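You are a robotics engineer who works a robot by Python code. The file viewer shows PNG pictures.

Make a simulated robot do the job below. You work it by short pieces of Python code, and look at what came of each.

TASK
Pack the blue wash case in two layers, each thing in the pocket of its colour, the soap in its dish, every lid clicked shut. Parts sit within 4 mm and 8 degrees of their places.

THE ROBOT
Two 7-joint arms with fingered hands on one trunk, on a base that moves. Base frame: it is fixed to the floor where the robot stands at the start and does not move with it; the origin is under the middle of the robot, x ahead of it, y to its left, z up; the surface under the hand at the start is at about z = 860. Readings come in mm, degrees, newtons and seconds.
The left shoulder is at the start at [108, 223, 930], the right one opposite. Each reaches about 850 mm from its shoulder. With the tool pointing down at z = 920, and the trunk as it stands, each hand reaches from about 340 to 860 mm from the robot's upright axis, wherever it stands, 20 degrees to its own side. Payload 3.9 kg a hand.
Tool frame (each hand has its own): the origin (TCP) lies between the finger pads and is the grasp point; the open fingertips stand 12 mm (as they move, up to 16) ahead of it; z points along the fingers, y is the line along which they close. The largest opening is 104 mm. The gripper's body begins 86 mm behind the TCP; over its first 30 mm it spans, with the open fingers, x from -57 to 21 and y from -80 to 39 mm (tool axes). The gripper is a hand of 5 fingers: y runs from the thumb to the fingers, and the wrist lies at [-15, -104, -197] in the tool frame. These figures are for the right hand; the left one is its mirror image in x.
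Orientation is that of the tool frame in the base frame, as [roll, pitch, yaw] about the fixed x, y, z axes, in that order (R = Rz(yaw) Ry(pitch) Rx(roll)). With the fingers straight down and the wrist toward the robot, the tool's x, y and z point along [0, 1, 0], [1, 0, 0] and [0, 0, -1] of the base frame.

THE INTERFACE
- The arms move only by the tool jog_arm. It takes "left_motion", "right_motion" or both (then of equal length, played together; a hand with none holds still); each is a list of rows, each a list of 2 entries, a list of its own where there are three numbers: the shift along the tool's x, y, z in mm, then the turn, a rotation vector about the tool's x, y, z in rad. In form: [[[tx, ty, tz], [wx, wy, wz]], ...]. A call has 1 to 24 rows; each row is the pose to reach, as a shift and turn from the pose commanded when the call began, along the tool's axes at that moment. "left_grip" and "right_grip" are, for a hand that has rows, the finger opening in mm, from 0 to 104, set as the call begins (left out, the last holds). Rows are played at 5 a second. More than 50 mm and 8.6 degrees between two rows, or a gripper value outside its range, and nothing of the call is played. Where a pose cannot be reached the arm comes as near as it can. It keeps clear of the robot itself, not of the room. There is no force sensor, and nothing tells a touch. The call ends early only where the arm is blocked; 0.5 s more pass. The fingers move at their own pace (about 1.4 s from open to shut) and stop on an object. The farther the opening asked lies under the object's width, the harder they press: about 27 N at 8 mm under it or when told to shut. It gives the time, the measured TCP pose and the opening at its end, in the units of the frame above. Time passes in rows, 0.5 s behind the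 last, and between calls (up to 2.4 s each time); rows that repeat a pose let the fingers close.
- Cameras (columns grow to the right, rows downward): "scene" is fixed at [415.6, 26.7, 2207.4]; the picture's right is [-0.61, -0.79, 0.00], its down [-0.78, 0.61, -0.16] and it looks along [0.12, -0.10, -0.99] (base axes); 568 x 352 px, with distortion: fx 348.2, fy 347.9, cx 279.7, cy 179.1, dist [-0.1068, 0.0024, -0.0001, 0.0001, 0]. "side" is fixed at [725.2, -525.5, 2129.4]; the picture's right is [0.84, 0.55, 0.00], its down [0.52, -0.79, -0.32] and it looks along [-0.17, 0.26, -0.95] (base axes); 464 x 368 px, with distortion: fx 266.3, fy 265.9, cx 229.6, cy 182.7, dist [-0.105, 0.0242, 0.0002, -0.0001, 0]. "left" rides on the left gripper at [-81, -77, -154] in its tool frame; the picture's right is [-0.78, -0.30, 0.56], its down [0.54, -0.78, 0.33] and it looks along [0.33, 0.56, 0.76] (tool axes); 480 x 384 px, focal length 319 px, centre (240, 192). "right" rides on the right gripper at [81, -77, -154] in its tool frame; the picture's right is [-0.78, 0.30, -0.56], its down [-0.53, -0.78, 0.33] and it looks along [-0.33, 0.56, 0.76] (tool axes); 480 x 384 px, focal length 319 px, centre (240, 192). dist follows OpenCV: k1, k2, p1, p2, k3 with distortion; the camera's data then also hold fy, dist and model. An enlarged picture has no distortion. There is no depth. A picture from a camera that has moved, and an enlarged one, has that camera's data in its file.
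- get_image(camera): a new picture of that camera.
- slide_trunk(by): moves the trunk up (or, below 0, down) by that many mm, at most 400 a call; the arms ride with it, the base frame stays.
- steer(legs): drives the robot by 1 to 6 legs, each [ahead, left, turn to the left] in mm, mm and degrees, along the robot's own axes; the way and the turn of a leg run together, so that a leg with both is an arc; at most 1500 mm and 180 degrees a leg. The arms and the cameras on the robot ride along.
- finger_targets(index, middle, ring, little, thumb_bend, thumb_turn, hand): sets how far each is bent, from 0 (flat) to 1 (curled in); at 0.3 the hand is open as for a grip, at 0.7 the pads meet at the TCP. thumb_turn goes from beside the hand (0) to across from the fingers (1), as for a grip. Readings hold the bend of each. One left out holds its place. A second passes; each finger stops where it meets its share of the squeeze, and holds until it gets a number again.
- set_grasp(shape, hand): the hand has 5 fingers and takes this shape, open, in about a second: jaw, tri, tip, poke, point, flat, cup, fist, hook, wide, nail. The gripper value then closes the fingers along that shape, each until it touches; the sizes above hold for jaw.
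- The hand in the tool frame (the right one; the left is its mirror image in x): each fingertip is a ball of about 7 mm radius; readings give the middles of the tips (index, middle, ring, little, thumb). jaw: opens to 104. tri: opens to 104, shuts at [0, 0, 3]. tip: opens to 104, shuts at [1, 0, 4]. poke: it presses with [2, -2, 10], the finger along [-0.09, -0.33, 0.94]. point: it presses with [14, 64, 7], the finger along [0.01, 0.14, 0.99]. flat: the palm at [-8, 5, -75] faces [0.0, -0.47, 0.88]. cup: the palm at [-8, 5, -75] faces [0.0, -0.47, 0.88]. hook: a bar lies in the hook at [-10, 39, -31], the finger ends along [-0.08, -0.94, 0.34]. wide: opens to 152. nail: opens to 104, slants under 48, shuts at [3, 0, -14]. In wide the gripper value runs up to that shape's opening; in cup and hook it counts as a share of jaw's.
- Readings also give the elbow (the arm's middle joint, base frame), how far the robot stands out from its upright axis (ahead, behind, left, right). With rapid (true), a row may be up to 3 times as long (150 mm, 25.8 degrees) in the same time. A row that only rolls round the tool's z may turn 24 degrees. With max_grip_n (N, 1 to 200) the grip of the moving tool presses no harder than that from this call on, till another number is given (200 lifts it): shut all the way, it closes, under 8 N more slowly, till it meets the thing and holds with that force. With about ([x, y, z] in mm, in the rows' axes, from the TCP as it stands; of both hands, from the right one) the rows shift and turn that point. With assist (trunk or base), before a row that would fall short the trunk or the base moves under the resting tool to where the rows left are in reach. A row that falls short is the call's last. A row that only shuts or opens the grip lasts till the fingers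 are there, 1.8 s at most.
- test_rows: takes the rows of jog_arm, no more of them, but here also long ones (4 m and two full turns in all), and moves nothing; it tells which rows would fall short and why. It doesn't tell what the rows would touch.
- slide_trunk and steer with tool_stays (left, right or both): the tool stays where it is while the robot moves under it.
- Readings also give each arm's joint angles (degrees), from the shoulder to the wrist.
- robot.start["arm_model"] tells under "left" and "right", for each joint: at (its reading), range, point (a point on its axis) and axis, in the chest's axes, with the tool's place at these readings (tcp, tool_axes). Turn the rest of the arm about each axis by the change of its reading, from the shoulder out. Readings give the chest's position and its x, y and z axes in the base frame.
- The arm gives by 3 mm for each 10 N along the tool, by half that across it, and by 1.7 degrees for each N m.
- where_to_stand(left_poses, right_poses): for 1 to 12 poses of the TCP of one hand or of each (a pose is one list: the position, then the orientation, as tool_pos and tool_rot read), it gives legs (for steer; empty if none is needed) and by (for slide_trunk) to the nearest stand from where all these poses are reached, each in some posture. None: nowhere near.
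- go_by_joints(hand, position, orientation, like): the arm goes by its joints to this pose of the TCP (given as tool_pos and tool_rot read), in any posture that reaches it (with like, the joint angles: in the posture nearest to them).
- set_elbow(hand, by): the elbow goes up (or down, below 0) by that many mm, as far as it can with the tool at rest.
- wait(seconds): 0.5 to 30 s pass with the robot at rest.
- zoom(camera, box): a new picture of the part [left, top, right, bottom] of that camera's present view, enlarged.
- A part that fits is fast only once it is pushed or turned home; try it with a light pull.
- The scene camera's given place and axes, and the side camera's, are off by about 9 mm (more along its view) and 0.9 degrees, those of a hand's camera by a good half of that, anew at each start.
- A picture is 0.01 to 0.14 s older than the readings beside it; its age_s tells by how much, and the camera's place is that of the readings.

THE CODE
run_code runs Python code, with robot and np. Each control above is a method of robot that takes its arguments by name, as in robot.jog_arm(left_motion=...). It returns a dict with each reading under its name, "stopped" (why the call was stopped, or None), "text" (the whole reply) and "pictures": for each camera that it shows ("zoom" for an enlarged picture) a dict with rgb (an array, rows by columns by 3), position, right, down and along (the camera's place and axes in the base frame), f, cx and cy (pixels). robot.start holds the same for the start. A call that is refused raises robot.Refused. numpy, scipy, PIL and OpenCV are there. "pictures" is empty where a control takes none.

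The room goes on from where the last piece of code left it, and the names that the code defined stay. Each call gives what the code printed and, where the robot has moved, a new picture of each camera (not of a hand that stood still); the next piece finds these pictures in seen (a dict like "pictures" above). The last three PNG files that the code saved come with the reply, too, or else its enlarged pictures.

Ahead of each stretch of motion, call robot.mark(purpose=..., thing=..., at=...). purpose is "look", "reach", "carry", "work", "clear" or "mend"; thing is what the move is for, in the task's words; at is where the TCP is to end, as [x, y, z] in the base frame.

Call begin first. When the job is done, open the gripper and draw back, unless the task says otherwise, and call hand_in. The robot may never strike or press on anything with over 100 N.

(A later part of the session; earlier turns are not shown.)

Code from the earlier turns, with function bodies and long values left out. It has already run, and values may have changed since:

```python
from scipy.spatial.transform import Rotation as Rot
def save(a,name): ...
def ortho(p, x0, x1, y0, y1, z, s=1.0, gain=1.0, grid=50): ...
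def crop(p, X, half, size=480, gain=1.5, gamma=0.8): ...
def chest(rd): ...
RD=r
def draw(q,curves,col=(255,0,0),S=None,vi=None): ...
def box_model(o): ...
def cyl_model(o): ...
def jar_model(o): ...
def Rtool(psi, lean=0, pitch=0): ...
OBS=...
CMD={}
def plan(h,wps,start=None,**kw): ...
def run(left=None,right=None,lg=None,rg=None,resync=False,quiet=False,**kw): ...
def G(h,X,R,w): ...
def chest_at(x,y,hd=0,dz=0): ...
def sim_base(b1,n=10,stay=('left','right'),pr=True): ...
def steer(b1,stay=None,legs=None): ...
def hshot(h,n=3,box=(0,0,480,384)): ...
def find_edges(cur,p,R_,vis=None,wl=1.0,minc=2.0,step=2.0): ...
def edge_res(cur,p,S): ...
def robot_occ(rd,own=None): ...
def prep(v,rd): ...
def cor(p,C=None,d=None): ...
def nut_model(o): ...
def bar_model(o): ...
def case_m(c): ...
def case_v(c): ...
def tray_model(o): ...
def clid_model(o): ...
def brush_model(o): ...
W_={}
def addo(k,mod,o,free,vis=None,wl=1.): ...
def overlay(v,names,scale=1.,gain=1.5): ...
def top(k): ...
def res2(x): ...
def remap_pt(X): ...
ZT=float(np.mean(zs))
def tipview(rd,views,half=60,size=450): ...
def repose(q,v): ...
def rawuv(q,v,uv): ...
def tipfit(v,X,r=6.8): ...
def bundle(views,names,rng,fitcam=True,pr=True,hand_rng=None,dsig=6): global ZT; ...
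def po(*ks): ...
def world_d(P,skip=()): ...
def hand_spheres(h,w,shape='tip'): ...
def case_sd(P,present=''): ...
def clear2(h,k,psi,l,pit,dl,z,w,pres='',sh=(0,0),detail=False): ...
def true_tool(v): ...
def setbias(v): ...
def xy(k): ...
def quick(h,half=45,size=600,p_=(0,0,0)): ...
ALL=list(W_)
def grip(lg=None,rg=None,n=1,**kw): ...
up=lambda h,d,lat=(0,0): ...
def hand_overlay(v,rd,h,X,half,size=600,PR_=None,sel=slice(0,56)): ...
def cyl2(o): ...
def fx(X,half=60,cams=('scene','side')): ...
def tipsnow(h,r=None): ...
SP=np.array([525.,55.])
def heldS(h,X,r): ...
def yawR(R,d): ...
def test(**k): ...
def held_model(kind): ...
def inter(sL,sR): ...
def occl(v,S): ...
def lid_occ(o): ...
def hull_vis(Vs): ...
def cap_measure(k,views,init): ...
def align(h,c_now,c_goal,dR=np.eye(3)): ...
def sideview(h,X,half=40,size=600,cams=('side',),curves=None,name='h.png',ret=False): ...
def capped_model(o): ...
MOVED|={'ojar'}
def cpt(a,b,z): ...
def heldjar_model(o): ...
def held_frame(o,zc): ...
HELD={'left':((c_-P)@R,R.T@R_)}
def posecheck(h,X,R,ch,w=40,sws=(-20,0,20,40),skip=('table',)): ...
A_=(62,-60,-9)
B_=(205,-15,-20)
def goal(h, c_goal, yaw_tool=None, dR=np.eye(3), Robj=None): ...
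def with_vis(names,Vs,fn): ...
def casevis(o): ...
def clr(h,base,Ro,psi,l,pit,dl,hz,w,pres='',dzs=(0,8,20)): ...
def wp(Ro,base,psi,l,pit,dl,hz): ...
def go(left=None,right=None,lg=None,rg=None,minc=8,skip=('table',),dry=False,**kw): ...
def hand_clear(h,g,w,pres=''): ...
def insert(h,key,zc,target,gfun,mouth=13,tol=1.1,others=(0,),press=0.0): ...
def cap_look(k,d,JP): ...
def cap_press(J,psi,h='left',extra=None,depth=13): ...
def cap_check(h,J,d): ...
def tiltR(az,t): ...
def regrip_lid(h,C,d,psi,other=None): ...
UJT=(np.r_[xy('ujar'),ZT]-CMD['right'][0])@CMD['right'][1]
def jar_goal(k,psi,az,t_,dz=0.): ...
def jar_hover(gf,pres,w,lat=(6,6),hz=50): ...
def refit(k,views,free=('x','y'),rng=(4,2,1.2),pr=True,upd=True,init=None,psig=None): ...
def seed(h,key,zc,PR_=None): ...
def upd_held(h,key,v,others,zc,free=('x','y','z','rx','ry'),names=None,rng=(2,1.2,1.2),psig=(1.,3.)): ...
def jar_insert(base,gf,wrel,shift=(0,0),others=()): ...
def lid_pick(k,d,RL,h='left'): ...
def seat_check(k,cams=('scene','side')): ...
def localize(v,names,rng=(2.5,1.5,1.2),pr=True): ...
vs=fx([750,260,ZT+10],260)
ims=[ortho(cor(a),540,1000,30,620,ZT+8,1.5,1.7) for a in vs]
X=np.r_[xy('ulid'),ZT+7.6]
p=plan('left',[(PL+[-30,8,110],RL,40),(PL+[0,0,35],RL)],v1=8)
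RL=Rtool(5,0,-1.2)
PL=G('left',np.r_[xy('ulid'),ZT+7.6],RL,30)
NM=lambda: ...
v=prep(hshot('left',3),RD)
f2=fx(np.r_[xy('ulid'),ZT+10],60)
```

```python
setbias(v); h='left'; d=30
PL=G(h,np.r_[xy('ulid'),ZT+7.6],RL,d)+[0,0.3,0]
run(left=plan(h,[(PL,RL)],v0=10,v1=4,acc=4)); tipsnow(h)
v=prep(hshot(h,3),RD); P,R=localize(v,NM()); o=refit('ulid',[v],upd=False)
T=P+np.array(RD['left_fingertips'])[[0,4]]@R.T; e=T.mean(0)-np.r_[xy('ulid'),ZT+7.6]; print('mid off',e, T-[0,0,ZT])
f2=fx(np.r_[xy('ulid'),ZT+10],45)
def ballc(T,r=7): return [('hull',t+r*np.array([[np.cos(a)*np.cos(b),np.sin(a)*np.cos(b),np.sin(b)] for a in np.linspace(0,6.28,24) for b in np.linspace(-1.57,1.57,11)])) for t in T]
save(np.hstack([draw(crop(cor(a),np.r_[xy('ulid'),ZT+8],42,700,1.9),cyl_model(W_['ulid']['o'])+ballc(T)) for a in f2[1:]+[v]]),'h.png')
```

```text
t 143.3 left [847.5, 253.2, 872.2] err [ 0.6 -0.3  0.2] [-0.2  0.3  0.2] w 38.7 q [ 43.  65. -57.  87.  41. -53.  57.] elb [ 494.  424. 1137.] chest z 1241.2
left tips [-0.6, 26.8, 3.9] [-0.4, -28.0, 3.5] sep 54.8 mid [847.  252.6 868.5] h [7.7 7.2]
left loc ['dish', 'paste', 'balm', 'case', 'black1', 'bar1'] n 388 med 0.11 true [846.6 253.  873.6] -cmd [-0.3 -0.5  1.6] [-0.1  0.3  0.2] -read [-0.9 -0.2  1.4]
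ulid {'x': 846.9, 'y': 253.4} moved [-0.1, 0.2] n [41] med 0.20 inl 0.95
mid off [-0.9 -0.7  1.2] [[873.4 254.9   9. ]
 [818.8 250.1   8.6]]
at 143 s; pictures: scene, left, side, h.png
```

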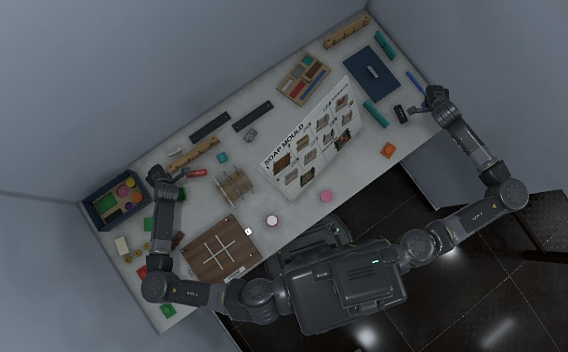

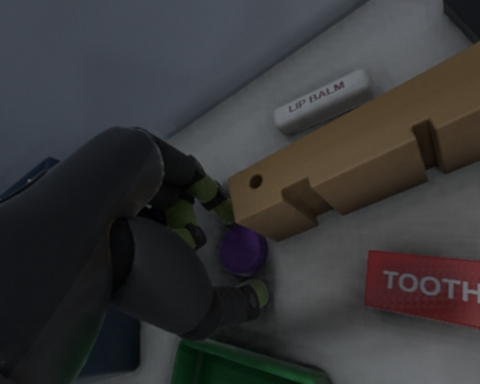

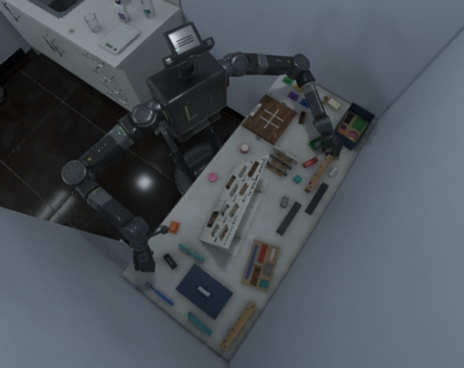

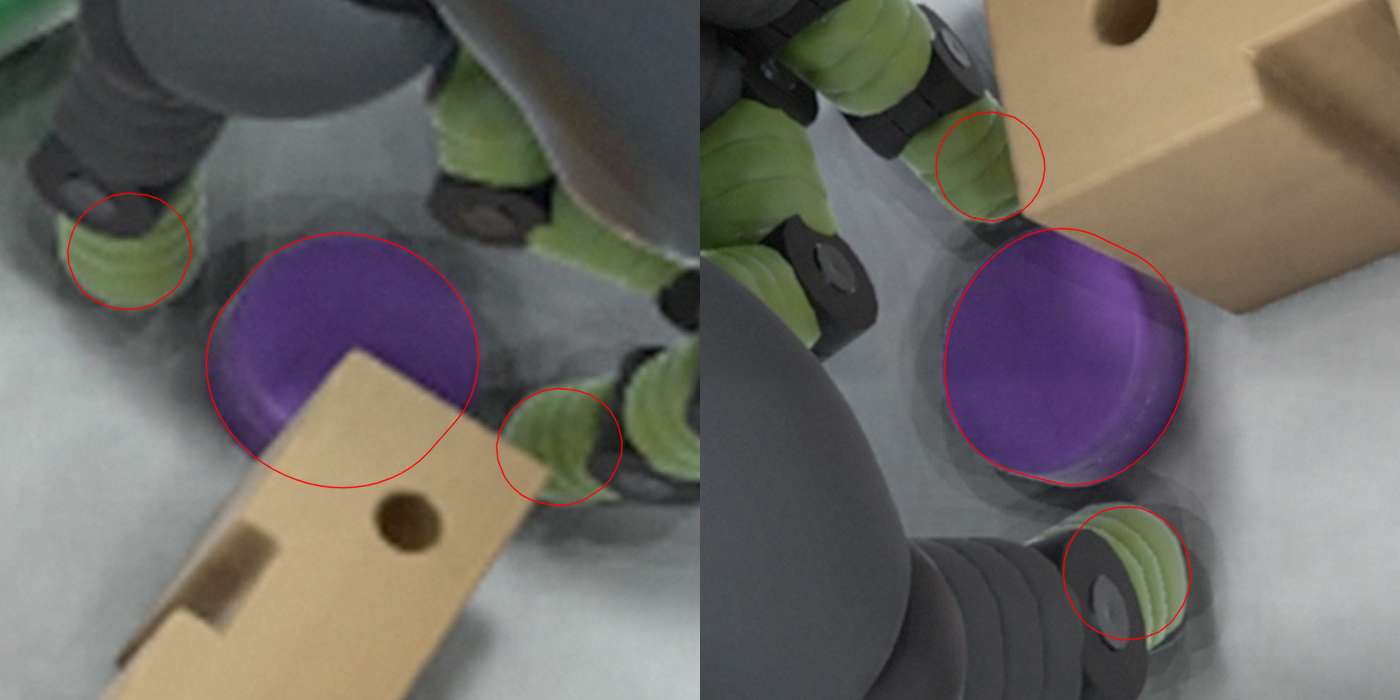

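```python
setbias(v)
run(left=[(CMD[h][0]+[0.7,0.7,-1.6]+[0,0,-0.0],CMD[h][1])]); tipsnow(h)
P0_=CMD[h][0].copy(); R0_=CMD[h][1].copy()
run(left=[CMD[h]],lg=14,max_grip_n=12); tipsnow(h)
v=prep(hshot(h,2),RD); P,R=localize(v,NM()); o=refit('ulid',[v],upd=False)
T=P+np.array(RD['left_fingertips'])[[0,4]]@R.T; print(T-[0,0,ZT], T.mean(0)[:2]-[o['x'],o['y']])
f2=fx(np.r_[xy('ulid'),ZT+10],45)
save(np.hstack([draw(crop(cor(a),np.r_[xy('ulid'),ZT+8],42,700,1.9),cyl_model(o)+ballc(T)) for a in f2[1:]+[v]]),'h.png')
```

```text
t 143.9 left [847.2, 253.4, 872.6] err [-0.1 -0.3  0.6] [-0.2  0.1 -0. ] w 40.4 q [ 43.  65. -57.  86.  41. -53.  56.] elb [ 496.  425. 1139.] chest z 1241.3
left tips [-0.6, 26.8, 3.9] [0.2, -28.9, 3.0] sep 55.7 mid [846.2 253.1 869.1] h [8.  8.1]
t 144.8 left [847.2, 253.0, 872.8] err [-0.1 -0.7  0.8] [-0.2  0.1 -0. ] w 24.1 q [ 43.  65. -57.  86.  41. -53.  56.] elb [ 496.  425. 1139.] chest z 1241.3
left tips [-0.6, 16.2, 4.2] [-0.7, -23.9, 2.5] sep 40.1 mid [843.5 252.  869.4] h [7.8 8.9]
left loc ['dish', 'paste', 'balm', 'case', 'black1', 'bar1'] n 388 med 0.11 true [847.3 253.1 873.5] -cmd [-0.  -0.6  1.6] [-0.1  0.1  0. ] -read [0.1 0.1 0.7]
ulid {'x': 843.9, 'y': 252.7} moved [-3.1, -0.5] n [35] med 0.21 inl 0.91
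[[863.5 254.    8.5]
 [823.6 250.3   9.6]] [-0.3 -0.5]
at 145 s; pictures: scene, left, side, h.png
```

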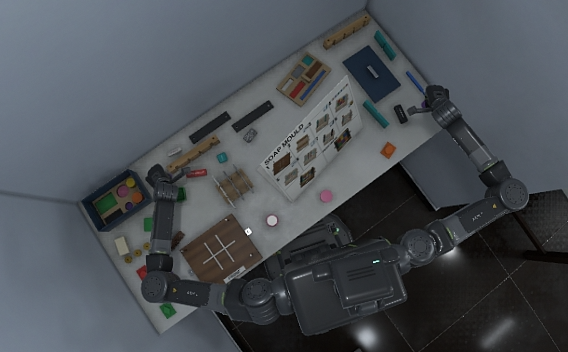

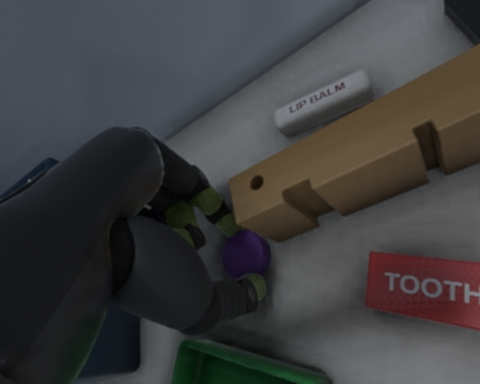

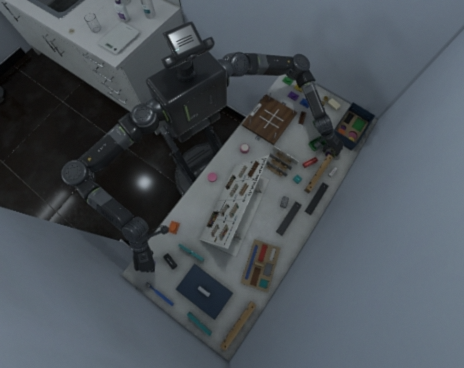

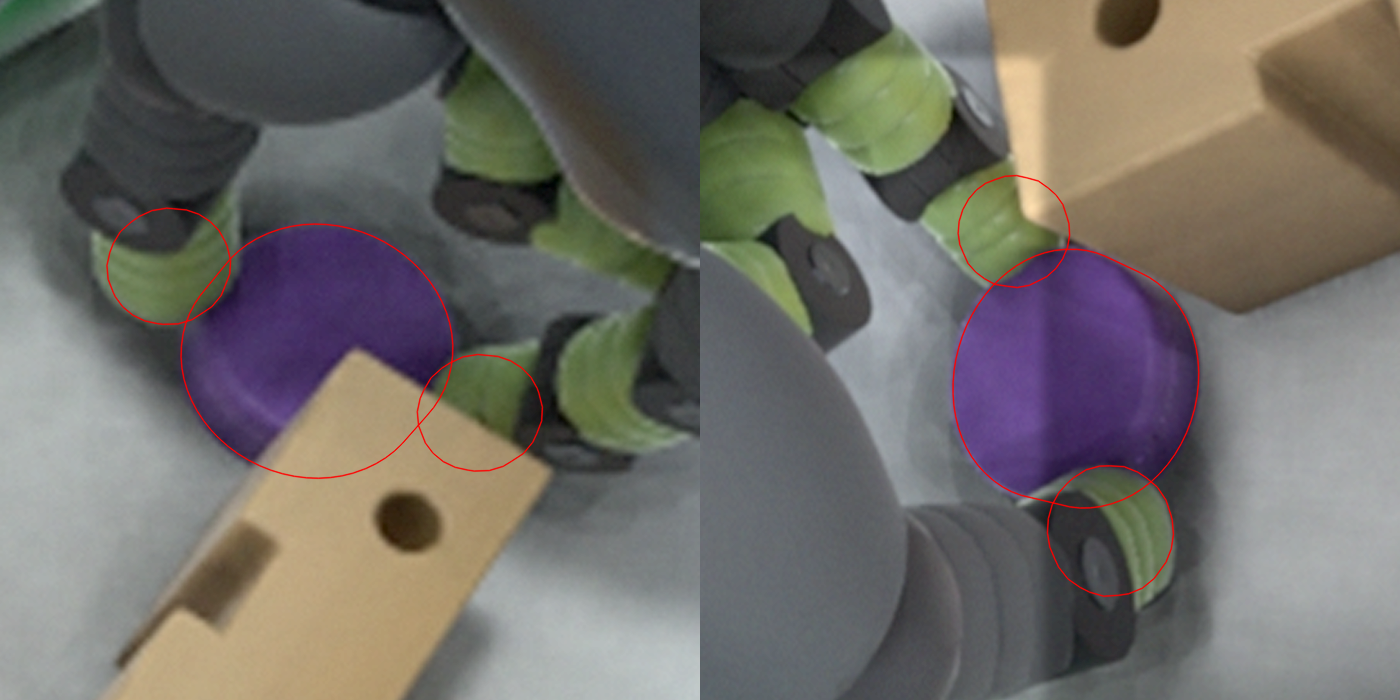

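```python
HELD['left']=((np.r_[o['x'],o['y'],ZT]-P)@R,R.T)
robot.mark(purpose='carry',thing='purple jar lid',at=[700,220,1010])
run(left=plan('left',[(CMD[h][0]+[0,1,30],CMD[h][1],15),(CMD[h][0]+[-10,3,70],CMD[h][1])],v0=5,v1=10,acc=5,vmax=20)); tipsnow(h)
W_['held']['o'].update(d=29.5,h=8.8); X=seed('left','held',5); v=prep(hshot('left',3),RD); f2=fx(X,45)
L=upd_held('left','held',v,f2[1:],5)
save(np.hstack([draw(crop(cor(a),X,42,700,1.9),W_['held']['mod'](L)) for a in f2[1:]+[v]]),'h.png')
```

```text
t 146.4 left [836.6, 256.0, 937.8] err [-0.7 -0.7 -4.2] [ 0.1 -0.6 -0. ] w 23.0 q [ 46.  71. -54.  95.  45. -60.  55.] elb [ 485.  442. 1165.] chest z 1240.6
left tips [-1.3, 16.2, 3.9] [-0.6, -22.5, 3.2] sep 38.7 mid [833.6 254.8 934.2] h [73.3 73. ]
left loc ['dish', 'paste', 'balm', 'case', 'black1', 'bar1'] n 483 med 0.14 true [837.3 256.4 939.4] -cmd [ 0.  -0.3 -2.6] [ 0.  -0.6 -0. ] -read [0.7 0.4 1.6]
held {'x': 834.5, 'y': 255.5, 'z': 927.7, 'rx': 6.9, 'ry': -3.2} moved [0.5, -0.5, 0.8, 6.8, -2.5] n [37, 35] med 0.21 inl 0.85
held in tool [-0.1 -2.9 11.5] was [-0.1 -3.6 12.4]
at 146 s; pictures: scene, left, side, h.png
```

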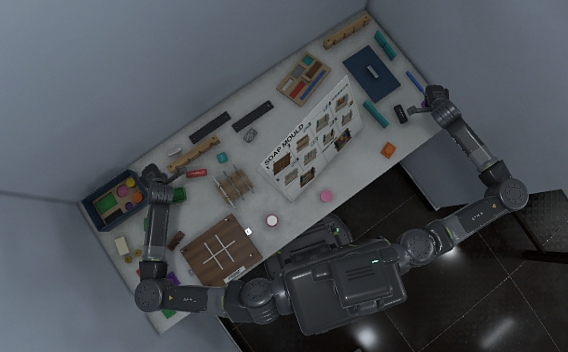

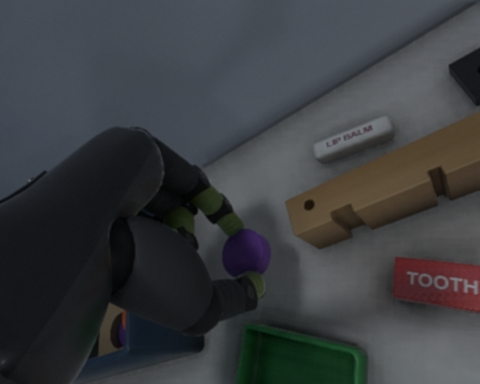

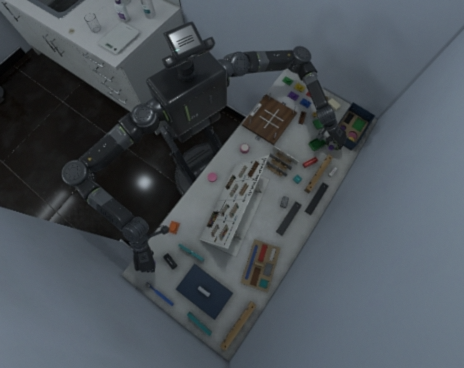

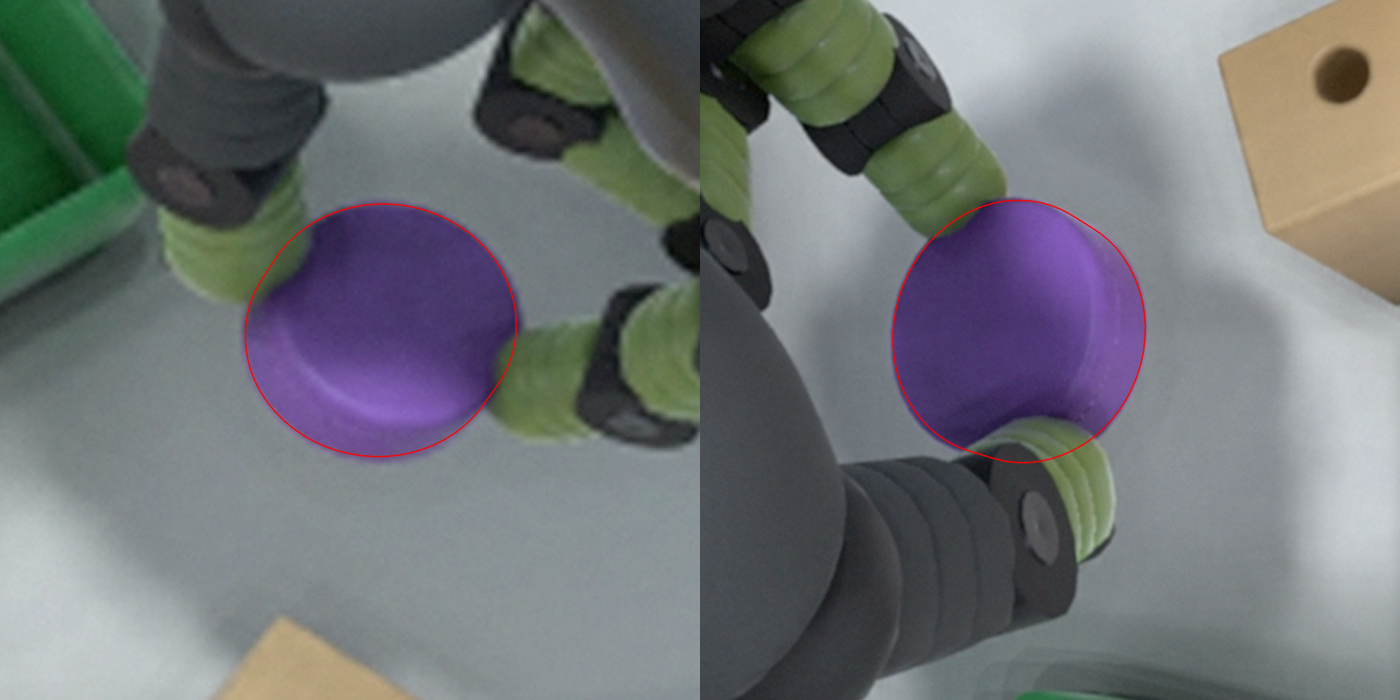

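```python
cA=chest_at(*A_); cB=chest_at(*B_); cB2=chest_at(250,40,-20)
print(cA[0],cB[0])
for nm,ch in(('B',cB),('B2',cB2)):
  for X in([458,32],[525,55]):
    for psi in(-90,-70,-50,-30,0):
        print('left',nm,X,psi,posecheck('left',np.r_[X,ZT+28],Rtool(psi,0,-1.2),ch,54))
for psi in(0,20,40,60,80):
    print('right A lid',psi,posecheck('right',np.r_[xy('plid'),ZT+7.6],Rtool(psi,0,-1.2),cA,60),' jar',posecheck('right',np.r_[xy('pjar'),ZT+30],Rtool(psi,0,-1.2),cA,48))
for psi in(-90,-70,-50,-30,-10,10):
    print('left A lid',psi,posecheck('left',np.r_[xy('plid'),ZT+7.6],Rtool(psi,0,-1.2),cA,60),' jar',posecheck('left',np.r_[xy('pjar'),ZT+30],Rtool(psi,0,-1.2),cA,48))
```

```text
[  34.1  -57.1 1240.6] [ 178.2   -6.8 1240.6]
left B [458, 32] -90 chest   26 |   1/56    1/88    1/88   -8/88 
left B [458, 32] -70 chest    6 |  -3/52   -3/52   -3/52   -9/52 
left B [458, 32] -50 chest    8 |  -7/14   -7/14   -7/14   -7/14 
left B [458, 32] -30 chest  -21 |  -7/-20  -7/-20  -7/-20  -7/-20
left B [458, 32] 0 chest  -28 |  -7/-26  -3/-26  -3/-26  -9/-26
left B [525, 55] -90 plate2  32 |  11/64   11/81   11/81  -11/81 
left B [525, 55] -70 plate2  30 |   5/59    5/90    5/90  -12/89 
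left B [525, 55] -50 plate2  26 |   0/55    0/85    0/85  -10/85 
left B [525, 55] -30 plate2  18 |  -2/50   -2/50   -2/50   -7/50 
left B [525, 55] 0 plate1  16 |   0/28    0/28    0/28   -1/28 
left B2 [458, 32] -90 chest    4 |  -1/36   -1/36   -1/36   -2/36 
left B2 [458, 32] -70 chest   -2 |  -4/0    -4/0    -4/0    -4/0  
left B2 [458, 32] -50 chest  -30 |  -5/-29  -5/-29  -5/-29  -5/-29
left B2 [458, 32] -30 chest  -48 |  -4/-47  -4/-47  -4/-47  -4/-47
left B2 [458, 32] 0 chest  -51 | -14/-50  -3/-50  -5/-50 -15/-50
left B2 [525, 55] -90 plate2  32 |   6/65    6/81    6/81   -4/81 
left B2 [525, 55] -70 chest   27 |   0/65    0/65    0/65   -5/65 
left B2 [525, 55] -50 plate2  26 |  -2/30   -2/29   -2/29   -4/29 
left B2 [525, 55] -30 chest    6 |  -2/7    -2/7    -2/7    -2/7  
left B2 [525, 55] 0 chest    3 |  -5/5     2/4     2/5    -1/4  
right A lid 0 board   29 |  -1/111   3/112   7/112   4/111  jar board   47 |   8/129  16/129  11/129   3/129
right A lid 20 board   30 |   6/126   6/129   3/129  -2/129  jar board   50 |  10/145  19/145  17/145   9/145
right A lid 40 board   35 |  17/150  19/150  10/150  -7/150  jar board   57 |  18/121  24/121  22/121  14/121
right A lid 60 board   42 | -15/149  -3/149  13/149   3/149  jar board   58 |  10/93   22/93   25/93   15/93 
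right A lid 80 board   41 | -43/127 -41/127 -44/127 -70/127  jar board   47 | -22/62  -18/62  -18/62  -33/63 
left A lid -90 board   46 |  41/58   41/82   26/82   11/82   jar board   56 |  33/84   33/98   25/98    1/98 
left A lid -70 board   41 |  35/55   35/115  25/115  10/115  jar board   53 |  25/80   25/87   23/87    0/87 
left A lid -50 board   41 |  32/49   32/121  24/140  11/144  jar board   55 |  19/80   19/87   19/87   -1/87 
left A lid -30 board   38 |  31/45   32/120  24/120  12/120  jar board   63 |  14/84   14/99   14/99   -1/99 
left A lid -10 board   31 |  17/54   24/108  19/108  10/108  jar board   74 |  13/87   13/104  13/119   1/119
left A lid 10 board   29 |   5/69   14/109  13/109   4/109  jar mould   76 |  14/71   15/112  15/127   4/127
at 146 s; pictures: none, as the robot has not moved
```

```python
go(left=plan('left',[(np.array([800,250,990.]),Rtool(2,0,-1.2),40),(np.array([710,225,1012.]),Rtool(-5,0,-1.2))],v0=10),minc=8)
out,ch=sim_base(A_,stay=())
```

```text
left rows 7 ikerr 0.1 jm 17 q [ 45.  90. -52. 127.  53. -63.  62.] elb [ 422.  490. 1239.] | hand-bar1 34@0, hand-caseR 61@0, hand-caseN 70@0, arm-wallL 76@6, hand-wallB 97@0
t 148.1 left [710.1, 225.0, 1012.0] err [0.1 0.  0. ] [ 0.3 -0.   0.3] w 23.1 q [ 44.  90. -51. 127.  52. -63.  62.] elb [ 423.  489. 1239.] chest z 1242.0
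left q [ 44.  90. -51. 127.  52. -63.  62.] err 0.0 jm 17 (np.float64(77.24205534745852), 'arm-wallL') [ 517.  271. 1016.]
right q [  80.   85.  -86.  101. -126.   61. -135.] err 0.0 jm 36 (np.float64(101.38175118875981), 'hand-wallR') [ 422. -667. 1014.]
at 148 s; pictures: scene, left, side
```

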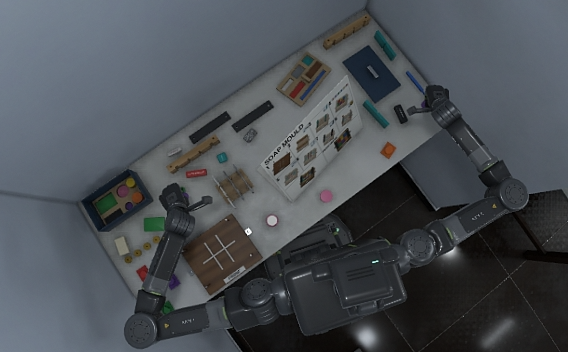

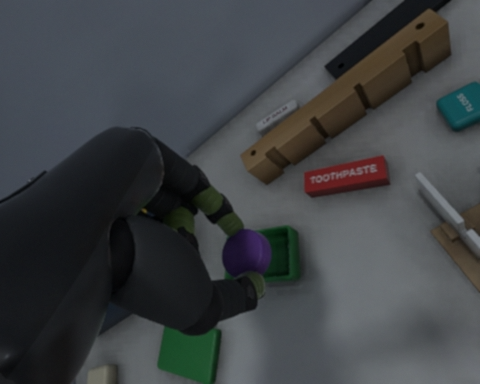

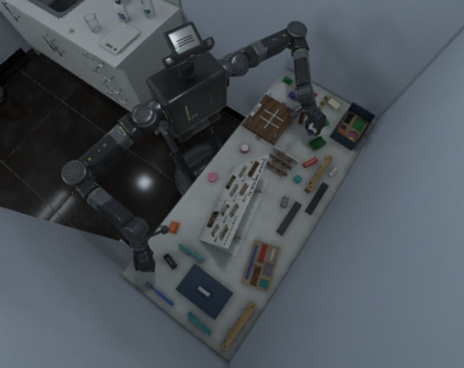

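```python
robot.mark(purpose='carry',thing='purple jar',at=[525,55,875])
steer(A_)
R2=Rtool(48,10,-1.2); P2=np.r_[np.array(SP)+[-2,0],ZT+.8]-R2@UJT
pR=plan('right',[(np.array([410,-400,1000.]),Rtool(5,10,-1.2),80),(np.array([400,-130,985.]),Rtool(35,10,-1.2),60),(P2+[-10,-15,85],R2,30),(P2+[0,0,30],R2)],v1=8)
print(CMD['left'][0],psi_:=np.degrees(np.arctan2(CMD['left'][1][1,1],CMD['left'][1][0,1])))
go(right=pR,dry=True)
print(UJT,RD['right_fingertips'],RD['right_gripper_width'])
```

```text
base [63.0, -60.9, -8.8] stopped None chest [33.2, -58.7, 1240.2] out [493.0, 331.0, 616.0, 609.0] L [511.5, 272.4, 1012.3] R [420.6, -667.2, 1009.6]
[ 511.5  272.4 1012.3] 6.2954613743095935
right rows 21 ikerr 0.1 jm 6 q [  73.   -2.  -95.   83. -137.   57. -143.] elb [ 352. -301. 1141.] | hand-board 34@16, hand-plate1 42@20, hand-plateW 45@20, hand-plate2 57@20, hand-mould 62@20
NOT RUN []
[ 2.6 -0.3 18.1] [[-0.2, 18.0, 4.1], [-7.8, -3.3, -58.2], [-24.9, -4.0, -65.4], [-36.7, -4.2, -71.7], [-1.1, -19.8, 2.6]] 23.5
at 150 s; pictures: scene, right, left, side
```

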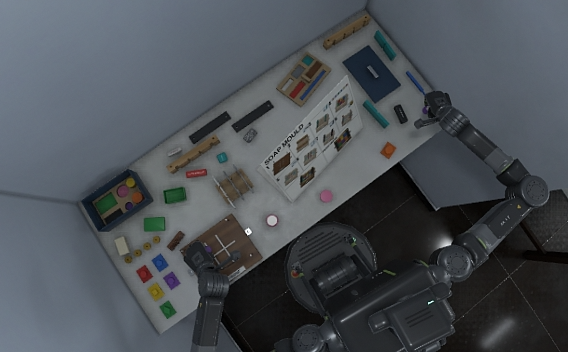

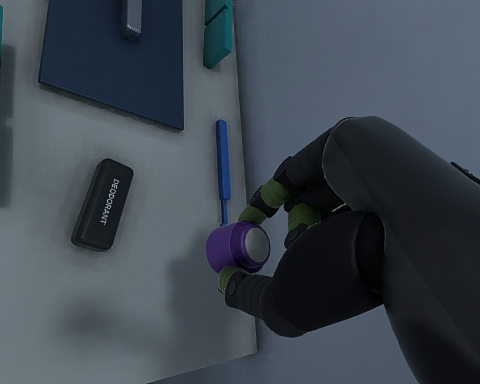

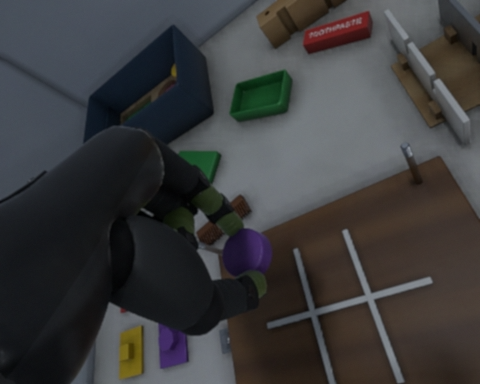

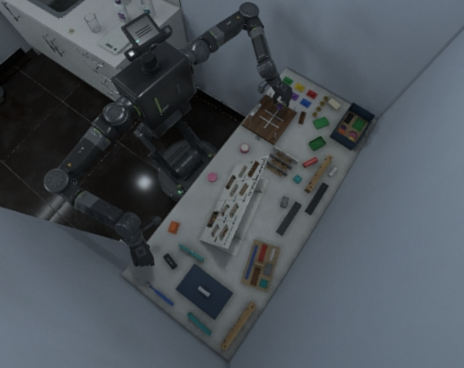

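```python
go(right=pR); tipsnow('right')
print(W_['ujar']['o'])
v=prep(hshot('right',3),RD); P,R=localize(v,NM()); X=P+R@UJT; print('jar base',X-[0,0,ZT])
f2=fx(X+[0,0,12],50)
o=dict(W_['ujar']['o']); o.update(x=X[0],y=X[1],z=X[2])
save(np.hstack([draw(crop(cor(a),X+[0,0,12],45,550,1.9),jar_model(o)) for a in f2+[v]]),'h.png')
```

```text
right rows 21 ikerr 0.1 jm 6 q [  73.   -2.  -95.   83. -137.   57. -143.] elb [ 352. -301. 1141.] | hand-board 34@16, hand-plate1 42@20, hand-plateW 45@20, hand-plate2 57@20, hand-mould 62@20
t 154.6 right [522.1, 57.0, 910.2] err [-0.4  1.7  0.1] [-0.   0.   0.1] w 23.6 q [  74.   -2.  -95.   84. -137.   57. -142.] elb [ 356. -302. 1144.] chest z 1238.7
right tips [-0.2, 18.0, 4.1] [-1.1, -19.8, 2.6] sep 37.8 mid [522.5  55.6 907. ] h [45.5 46.4]
{'x': 408.1618624968002, 'y': -706.6767873691892, 'd': 29.814280762340868, 'hb': 22.99388759366674, 'h': 28.059115065569923, 'dn': 21.927200490067314, 'dw': 19.16463264199095, 'z': np.float64(861.0608581734688)}
right loc ['dish', 'paste', 'pumice', 'pjar', 'case', 'bar1'] n 451 med 0.24 true [522.9  58.4 909.3] -cmd [ 0.4  3.1 -0.8] [0.  0.2 0. ] -read [ 0.8  1.4 -0.9]
jar base [523.3  58.1  30. ]
at 155 s; pictures: scene, right, side, h.png
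```

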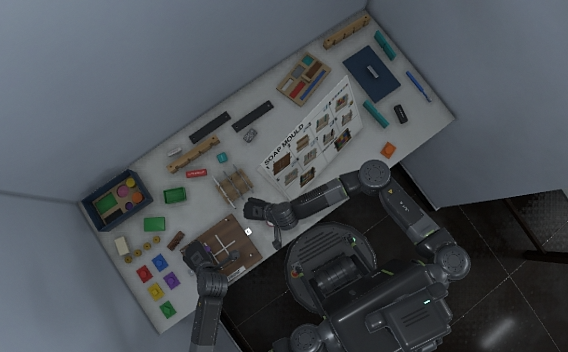

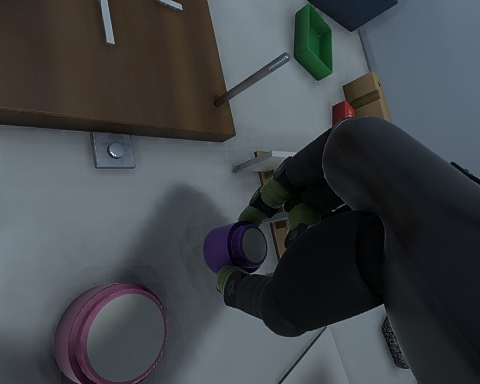

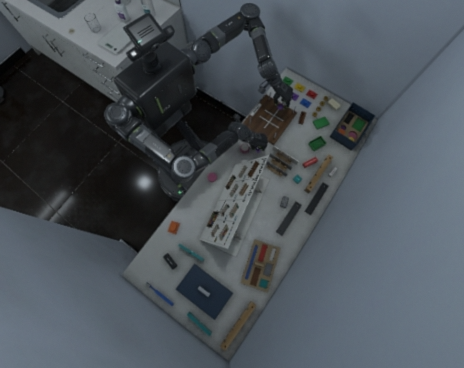

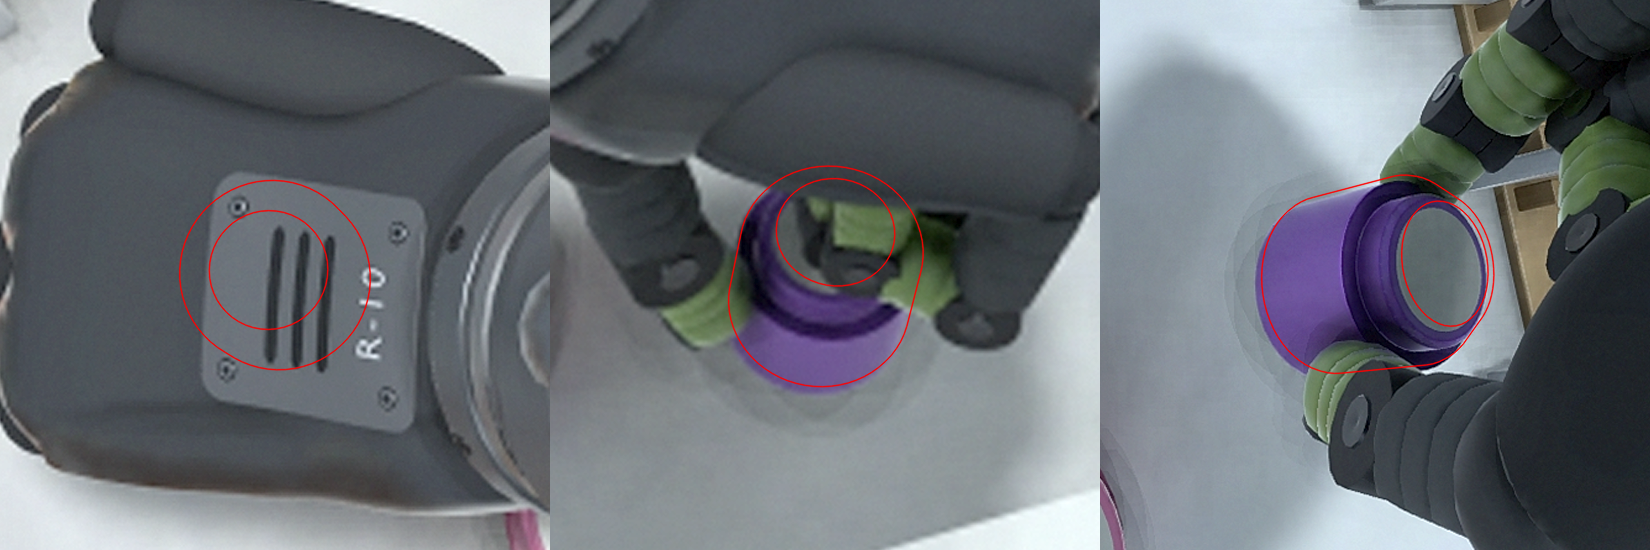

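```python
setbias(v)
run(right=plan('right',[up('right',-29.3,(1,-1))],v0=10,v1=3,acc=4))
robot.mark(purpose='clear',thing='purple jar',at=(CMD['right'][0]+[0,0,70]).tolist())
run(right=[CMD['right']]*2,rg=42); tipsnow('right')
v=prep(hshot('right',2),RD); P,R=localize(v,NM()); X=P+R@UJT
o=refit('ujar',[v],init=dict(x=X[0],y=X[1]),rng=(4,2,1.2)); JP=np.array([o['x'],o['y']])
save(np.hstack([draw(crop(cor(a),np.r_[JP,ZT+12],45,550,1.9),jar_model(o)) for a in fx(np.r_[JP,ZT+12],50)[1:]+[v]]),'h.png')
for psi in(-106.3,-16.3):
    for l in(-10,0,10):
        print(psi,l,posecheck('right',np.r_[xy('deo'),ZT+12],Rtool(psi,l,-1.2),chest(RD),45 if psi<-90 else 92))
```

```text
t 156.1 right [524.7, 57.4, 881.1] err [ 0.8 -0.   1.1] [ 0.  -0.3  0.1] w 23.7 q [  70.   -2.  -96.   80. -140.   54. -143.] elb [ 347. -296. 1125.] chest z 1240.6
t 158.5 right [524.0, 55.5, 880.2] err [ 0.1 -1.9  0.2] [-0.  -0.2 -0. ] w 42.0 q [  70.   -2.  -96.   81. -140.   54. -142.] elb [ 345. -299. 1128.] chest z 1240.6
right tips [0.0, 27.8, 4.1] [0.6, -28.5, 3.1] sep 56.3 mid [524.1  55.1 876.6] h [15.7 15.4]
right loc ['dish', 'paste', 'pjar', 'case', 'bar1'] n 347 med 0.11 true [524.3  56.2 879.5] -cmd [ 0.3 -1.3 -0.5] [-0.1 -0.1 -0. ] -read [ 0.3  0.7 -0.7]
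ujar {'x': 524.5, 'y': 57.0} moved [-0.3, 1.2] n [82] med 0.10 inl 0.89
-106.3 -10 teal1   28 |   7/105  23/105  35/105   6/105
-106.3 0 teal1   30 |  11/87   22/87   31/87    9/87 
-106.3 10 teal1   31 |  12/67   18/67   26/67   12/67 
-16.3 -10 teal1   71 |  -5/111  -1/111  -1/111 -18/111
-16.3 0 teal1   65 |   3/145  13/145  24/141  -3/145
-16.3 10 teal1   54 |  10/134  24/134  32/134  -3/135
at 159 s; pictures: scene, right, side, h.png
```

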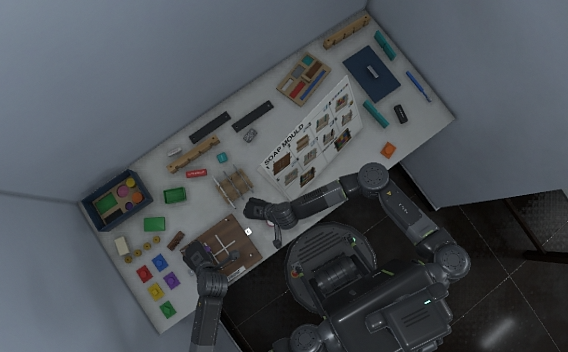

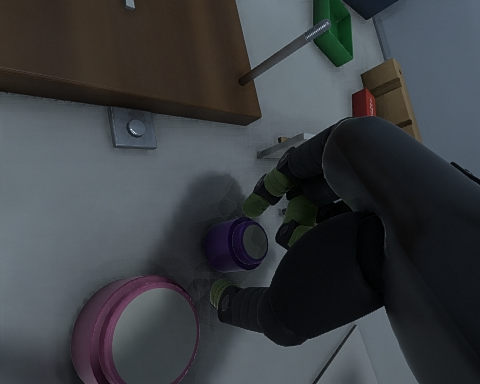

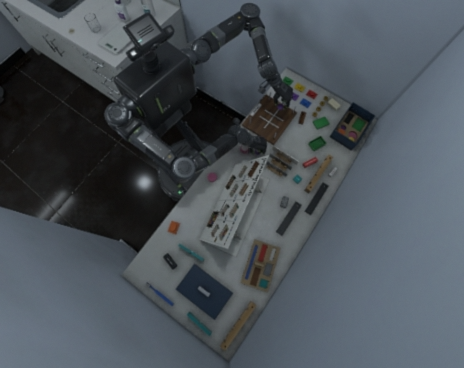

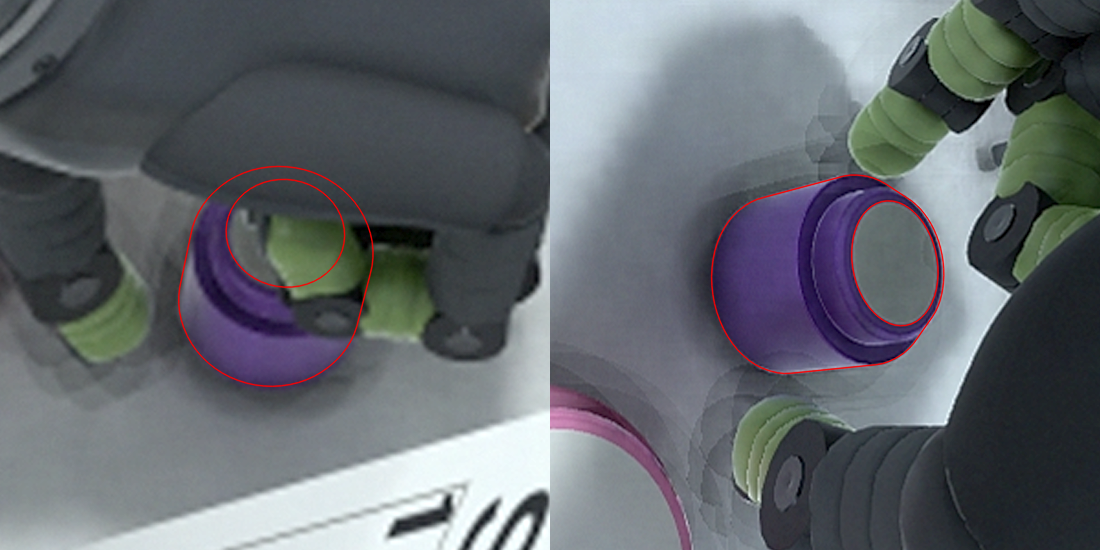

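```python
setbias(v); RD_=Rtool(-16.3,10,-1.2); PD=G('right',np.r_[xy('deo'),ZT+12],RD_,77)
robot.mark(purpose='clear',thing='purple jar',at=[395,-150,1000])
run(right=plan('right',[up('right',45)],v0=8,v1=22,acc=8))
pR=plan('right',[up('right',30,(-5,-5))+(25,),(np.array([395,-150,1000.]),Rtool(25,10,-1.2),80),(np.array([410,-450,990.]),Rtool(-10,10,-1.2),80),(PD+[0,0,90],RD_,40),(PD+[0,0,40],RD_)],v0=22,v1=8)
RL=Rtool(5,0,-1.2); gL=goal('left',np.r_[JP,ZT+58],5); print(gL[0],Rot.from_matrix(gL[1]@RL.T).as_rotvec(degrees=True))
PH=G('left',np.r_[JP,ZT+66],RL,30)
pL=[CMD['left']]*8+plan('left',[(np.array([505,120,1015.]),RL,40),(PH+[-5,0,50],RL,30),(PH,RL)],v1=8)
print(len(pL),len(pR))
go(left=pL,right=pR,rg=92,dry=True)
```

```text
t 159.6 right [523.0, 56.1, 924.6] err [-1.3 -0.1  0.1] [0.1 0.  0.1] w 42.0 q [  75.   -1.  -94.   85. -136.   58. -143.] elb [ 356. -303. 1151.] chest z 1240.5
[527.7  58.7 930.4] [-6.9  2.9  0.1]
17 21
left rows 17 ikerr 0.2 jm 10 q [ 48.  45. -63. 123.  25. -93.  77.] elb [ 329.  350. 1082.] | hand-plate1 42@16, hand-plate2 49@16, hand-pin1 54@16, hand-plateW 60@16, hand-rackbase 73@16
right rows 21 ikerr 0.2 jm 4 q [  72.   76.  -91.   90. -127.   42. -142.] elb [  89. -604. 1210.] | hand-board 31@4, hand-plateW 31@0, hand-plate1 38@0, hand-pin1 56@0, hand-mould 59@0
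NOT RUN []
at 160 s; pictures: scene, right, side
```

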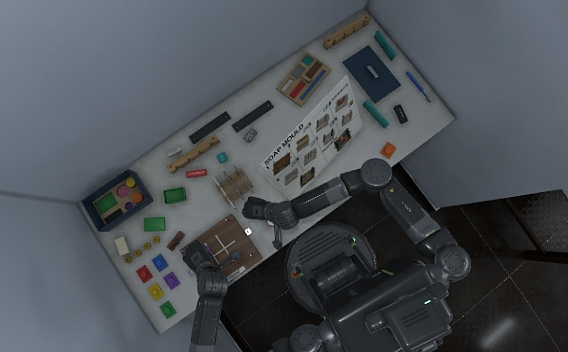

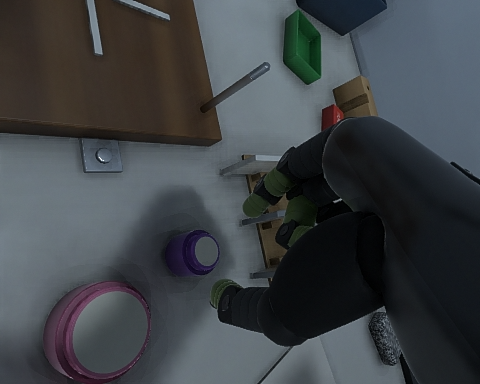

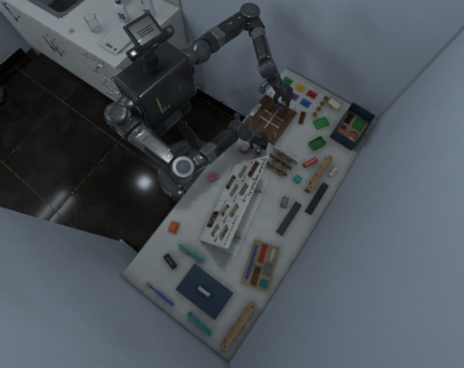

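```python
robot.mark(purpose='carry',thing='purple jar lid',at=PH.tolist())
go(left=pL,right=pR,rg=92); tipsnow('left')
W_['held']['o'].update(d=29.8,h=8.8); X=seed('left','held',5); v=prep(hshot('left',3),RD); f2=fx(X-[0,0,20],60)
L=upd_held('left','held',v,f2[1:],5,psig=(1.5,8))
k='ujar'; W_[k]['vis']=lambda o:hull_vis([W_['held']['mod'](L)[0][1]]); J=refit(k,[f2[1],v],init=dict(x=JP[0],y=JP[1]),rng=(3,1.5,1.2)); W_[k]['vis']=None
save(np.vstack([np.hstack([draw(crop(cor(a),X-[0,0,15],42,650,1.9),cv) for a in [f2[1],v]]) for cv in([],W_['held']['mod'](L)+jar_model(J))]),'h.png')
```

```text
left rows 17 ikerr 0.2 jm 10 q [ 48.  45. -63. 123.  25. -93.  77.] elb [ 329.  350. 1082.] | hand-plate1 42@16, hand-plate2 49@16, hand-pin1 54@16, hand-plateW 60@16, hand-rackbase 73@16
right rows 21 ikerr 0.2 jm 4 q [  72.   76.  -91.   90. -127.   42. -142.] elb [  89. -604. 1210.] | hand-board 31@4, hand-plateW 31@0, hand-plate1 38@0, hand-pin1 56@0, hand-mould 59@0
t 165.0 left [525.9, 58.0, 929.5] err [ 1.5  1.  -0.9] [-0.   0.1  0.3] w 21.9 q [ 47.  46. -62. 122.  25. -92.  77.] elb [ 323.  348. 1084.] chest z 1239.6
t 165.0 right [476.0, -640.1, 918.1] err [1.6 1.  1.8] [-0.2  0.1  0.2] w 94.5 q [  72.   75.  -91.   91. -128.   44. -141.] elb [  88. -604. 1209.] chest z 1239.6
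left tips [-2.1, 15.7, 4.3] [0.3, -23.3, 3.6] sep 39.1 mid [522.3  56.8 925.5] h [64.4 64.4]
left loc ['paste', 'floss', 'pjar', 'case', 'bar1'] n 510 med 0.08 true [526.1  57.6 930.6] -cmd [1.7 0.6 0.2] [-0.  -0.   0.3] -read [ 0.2 -0.4  1.1]
held {'x': 523.6, 'y': 56.7, 'z': 918.4, 'rx': 8.8, 'ry': 0.9} moved [0.3, -0.0, -0.6, 1.8, 3.9] n [35, 36] med 0.22 inl 0.94
held in tool [ 0.1 -2.9 12.1] was [-0.1 -2.9 11.5]
ujar {'x': 524.9, 'y': 56.8} moved [0.5, -0.2] n [55, 56] med 0.20 inl 0.98
at 165 s; pictures: scene, right, left, side, h.png
```

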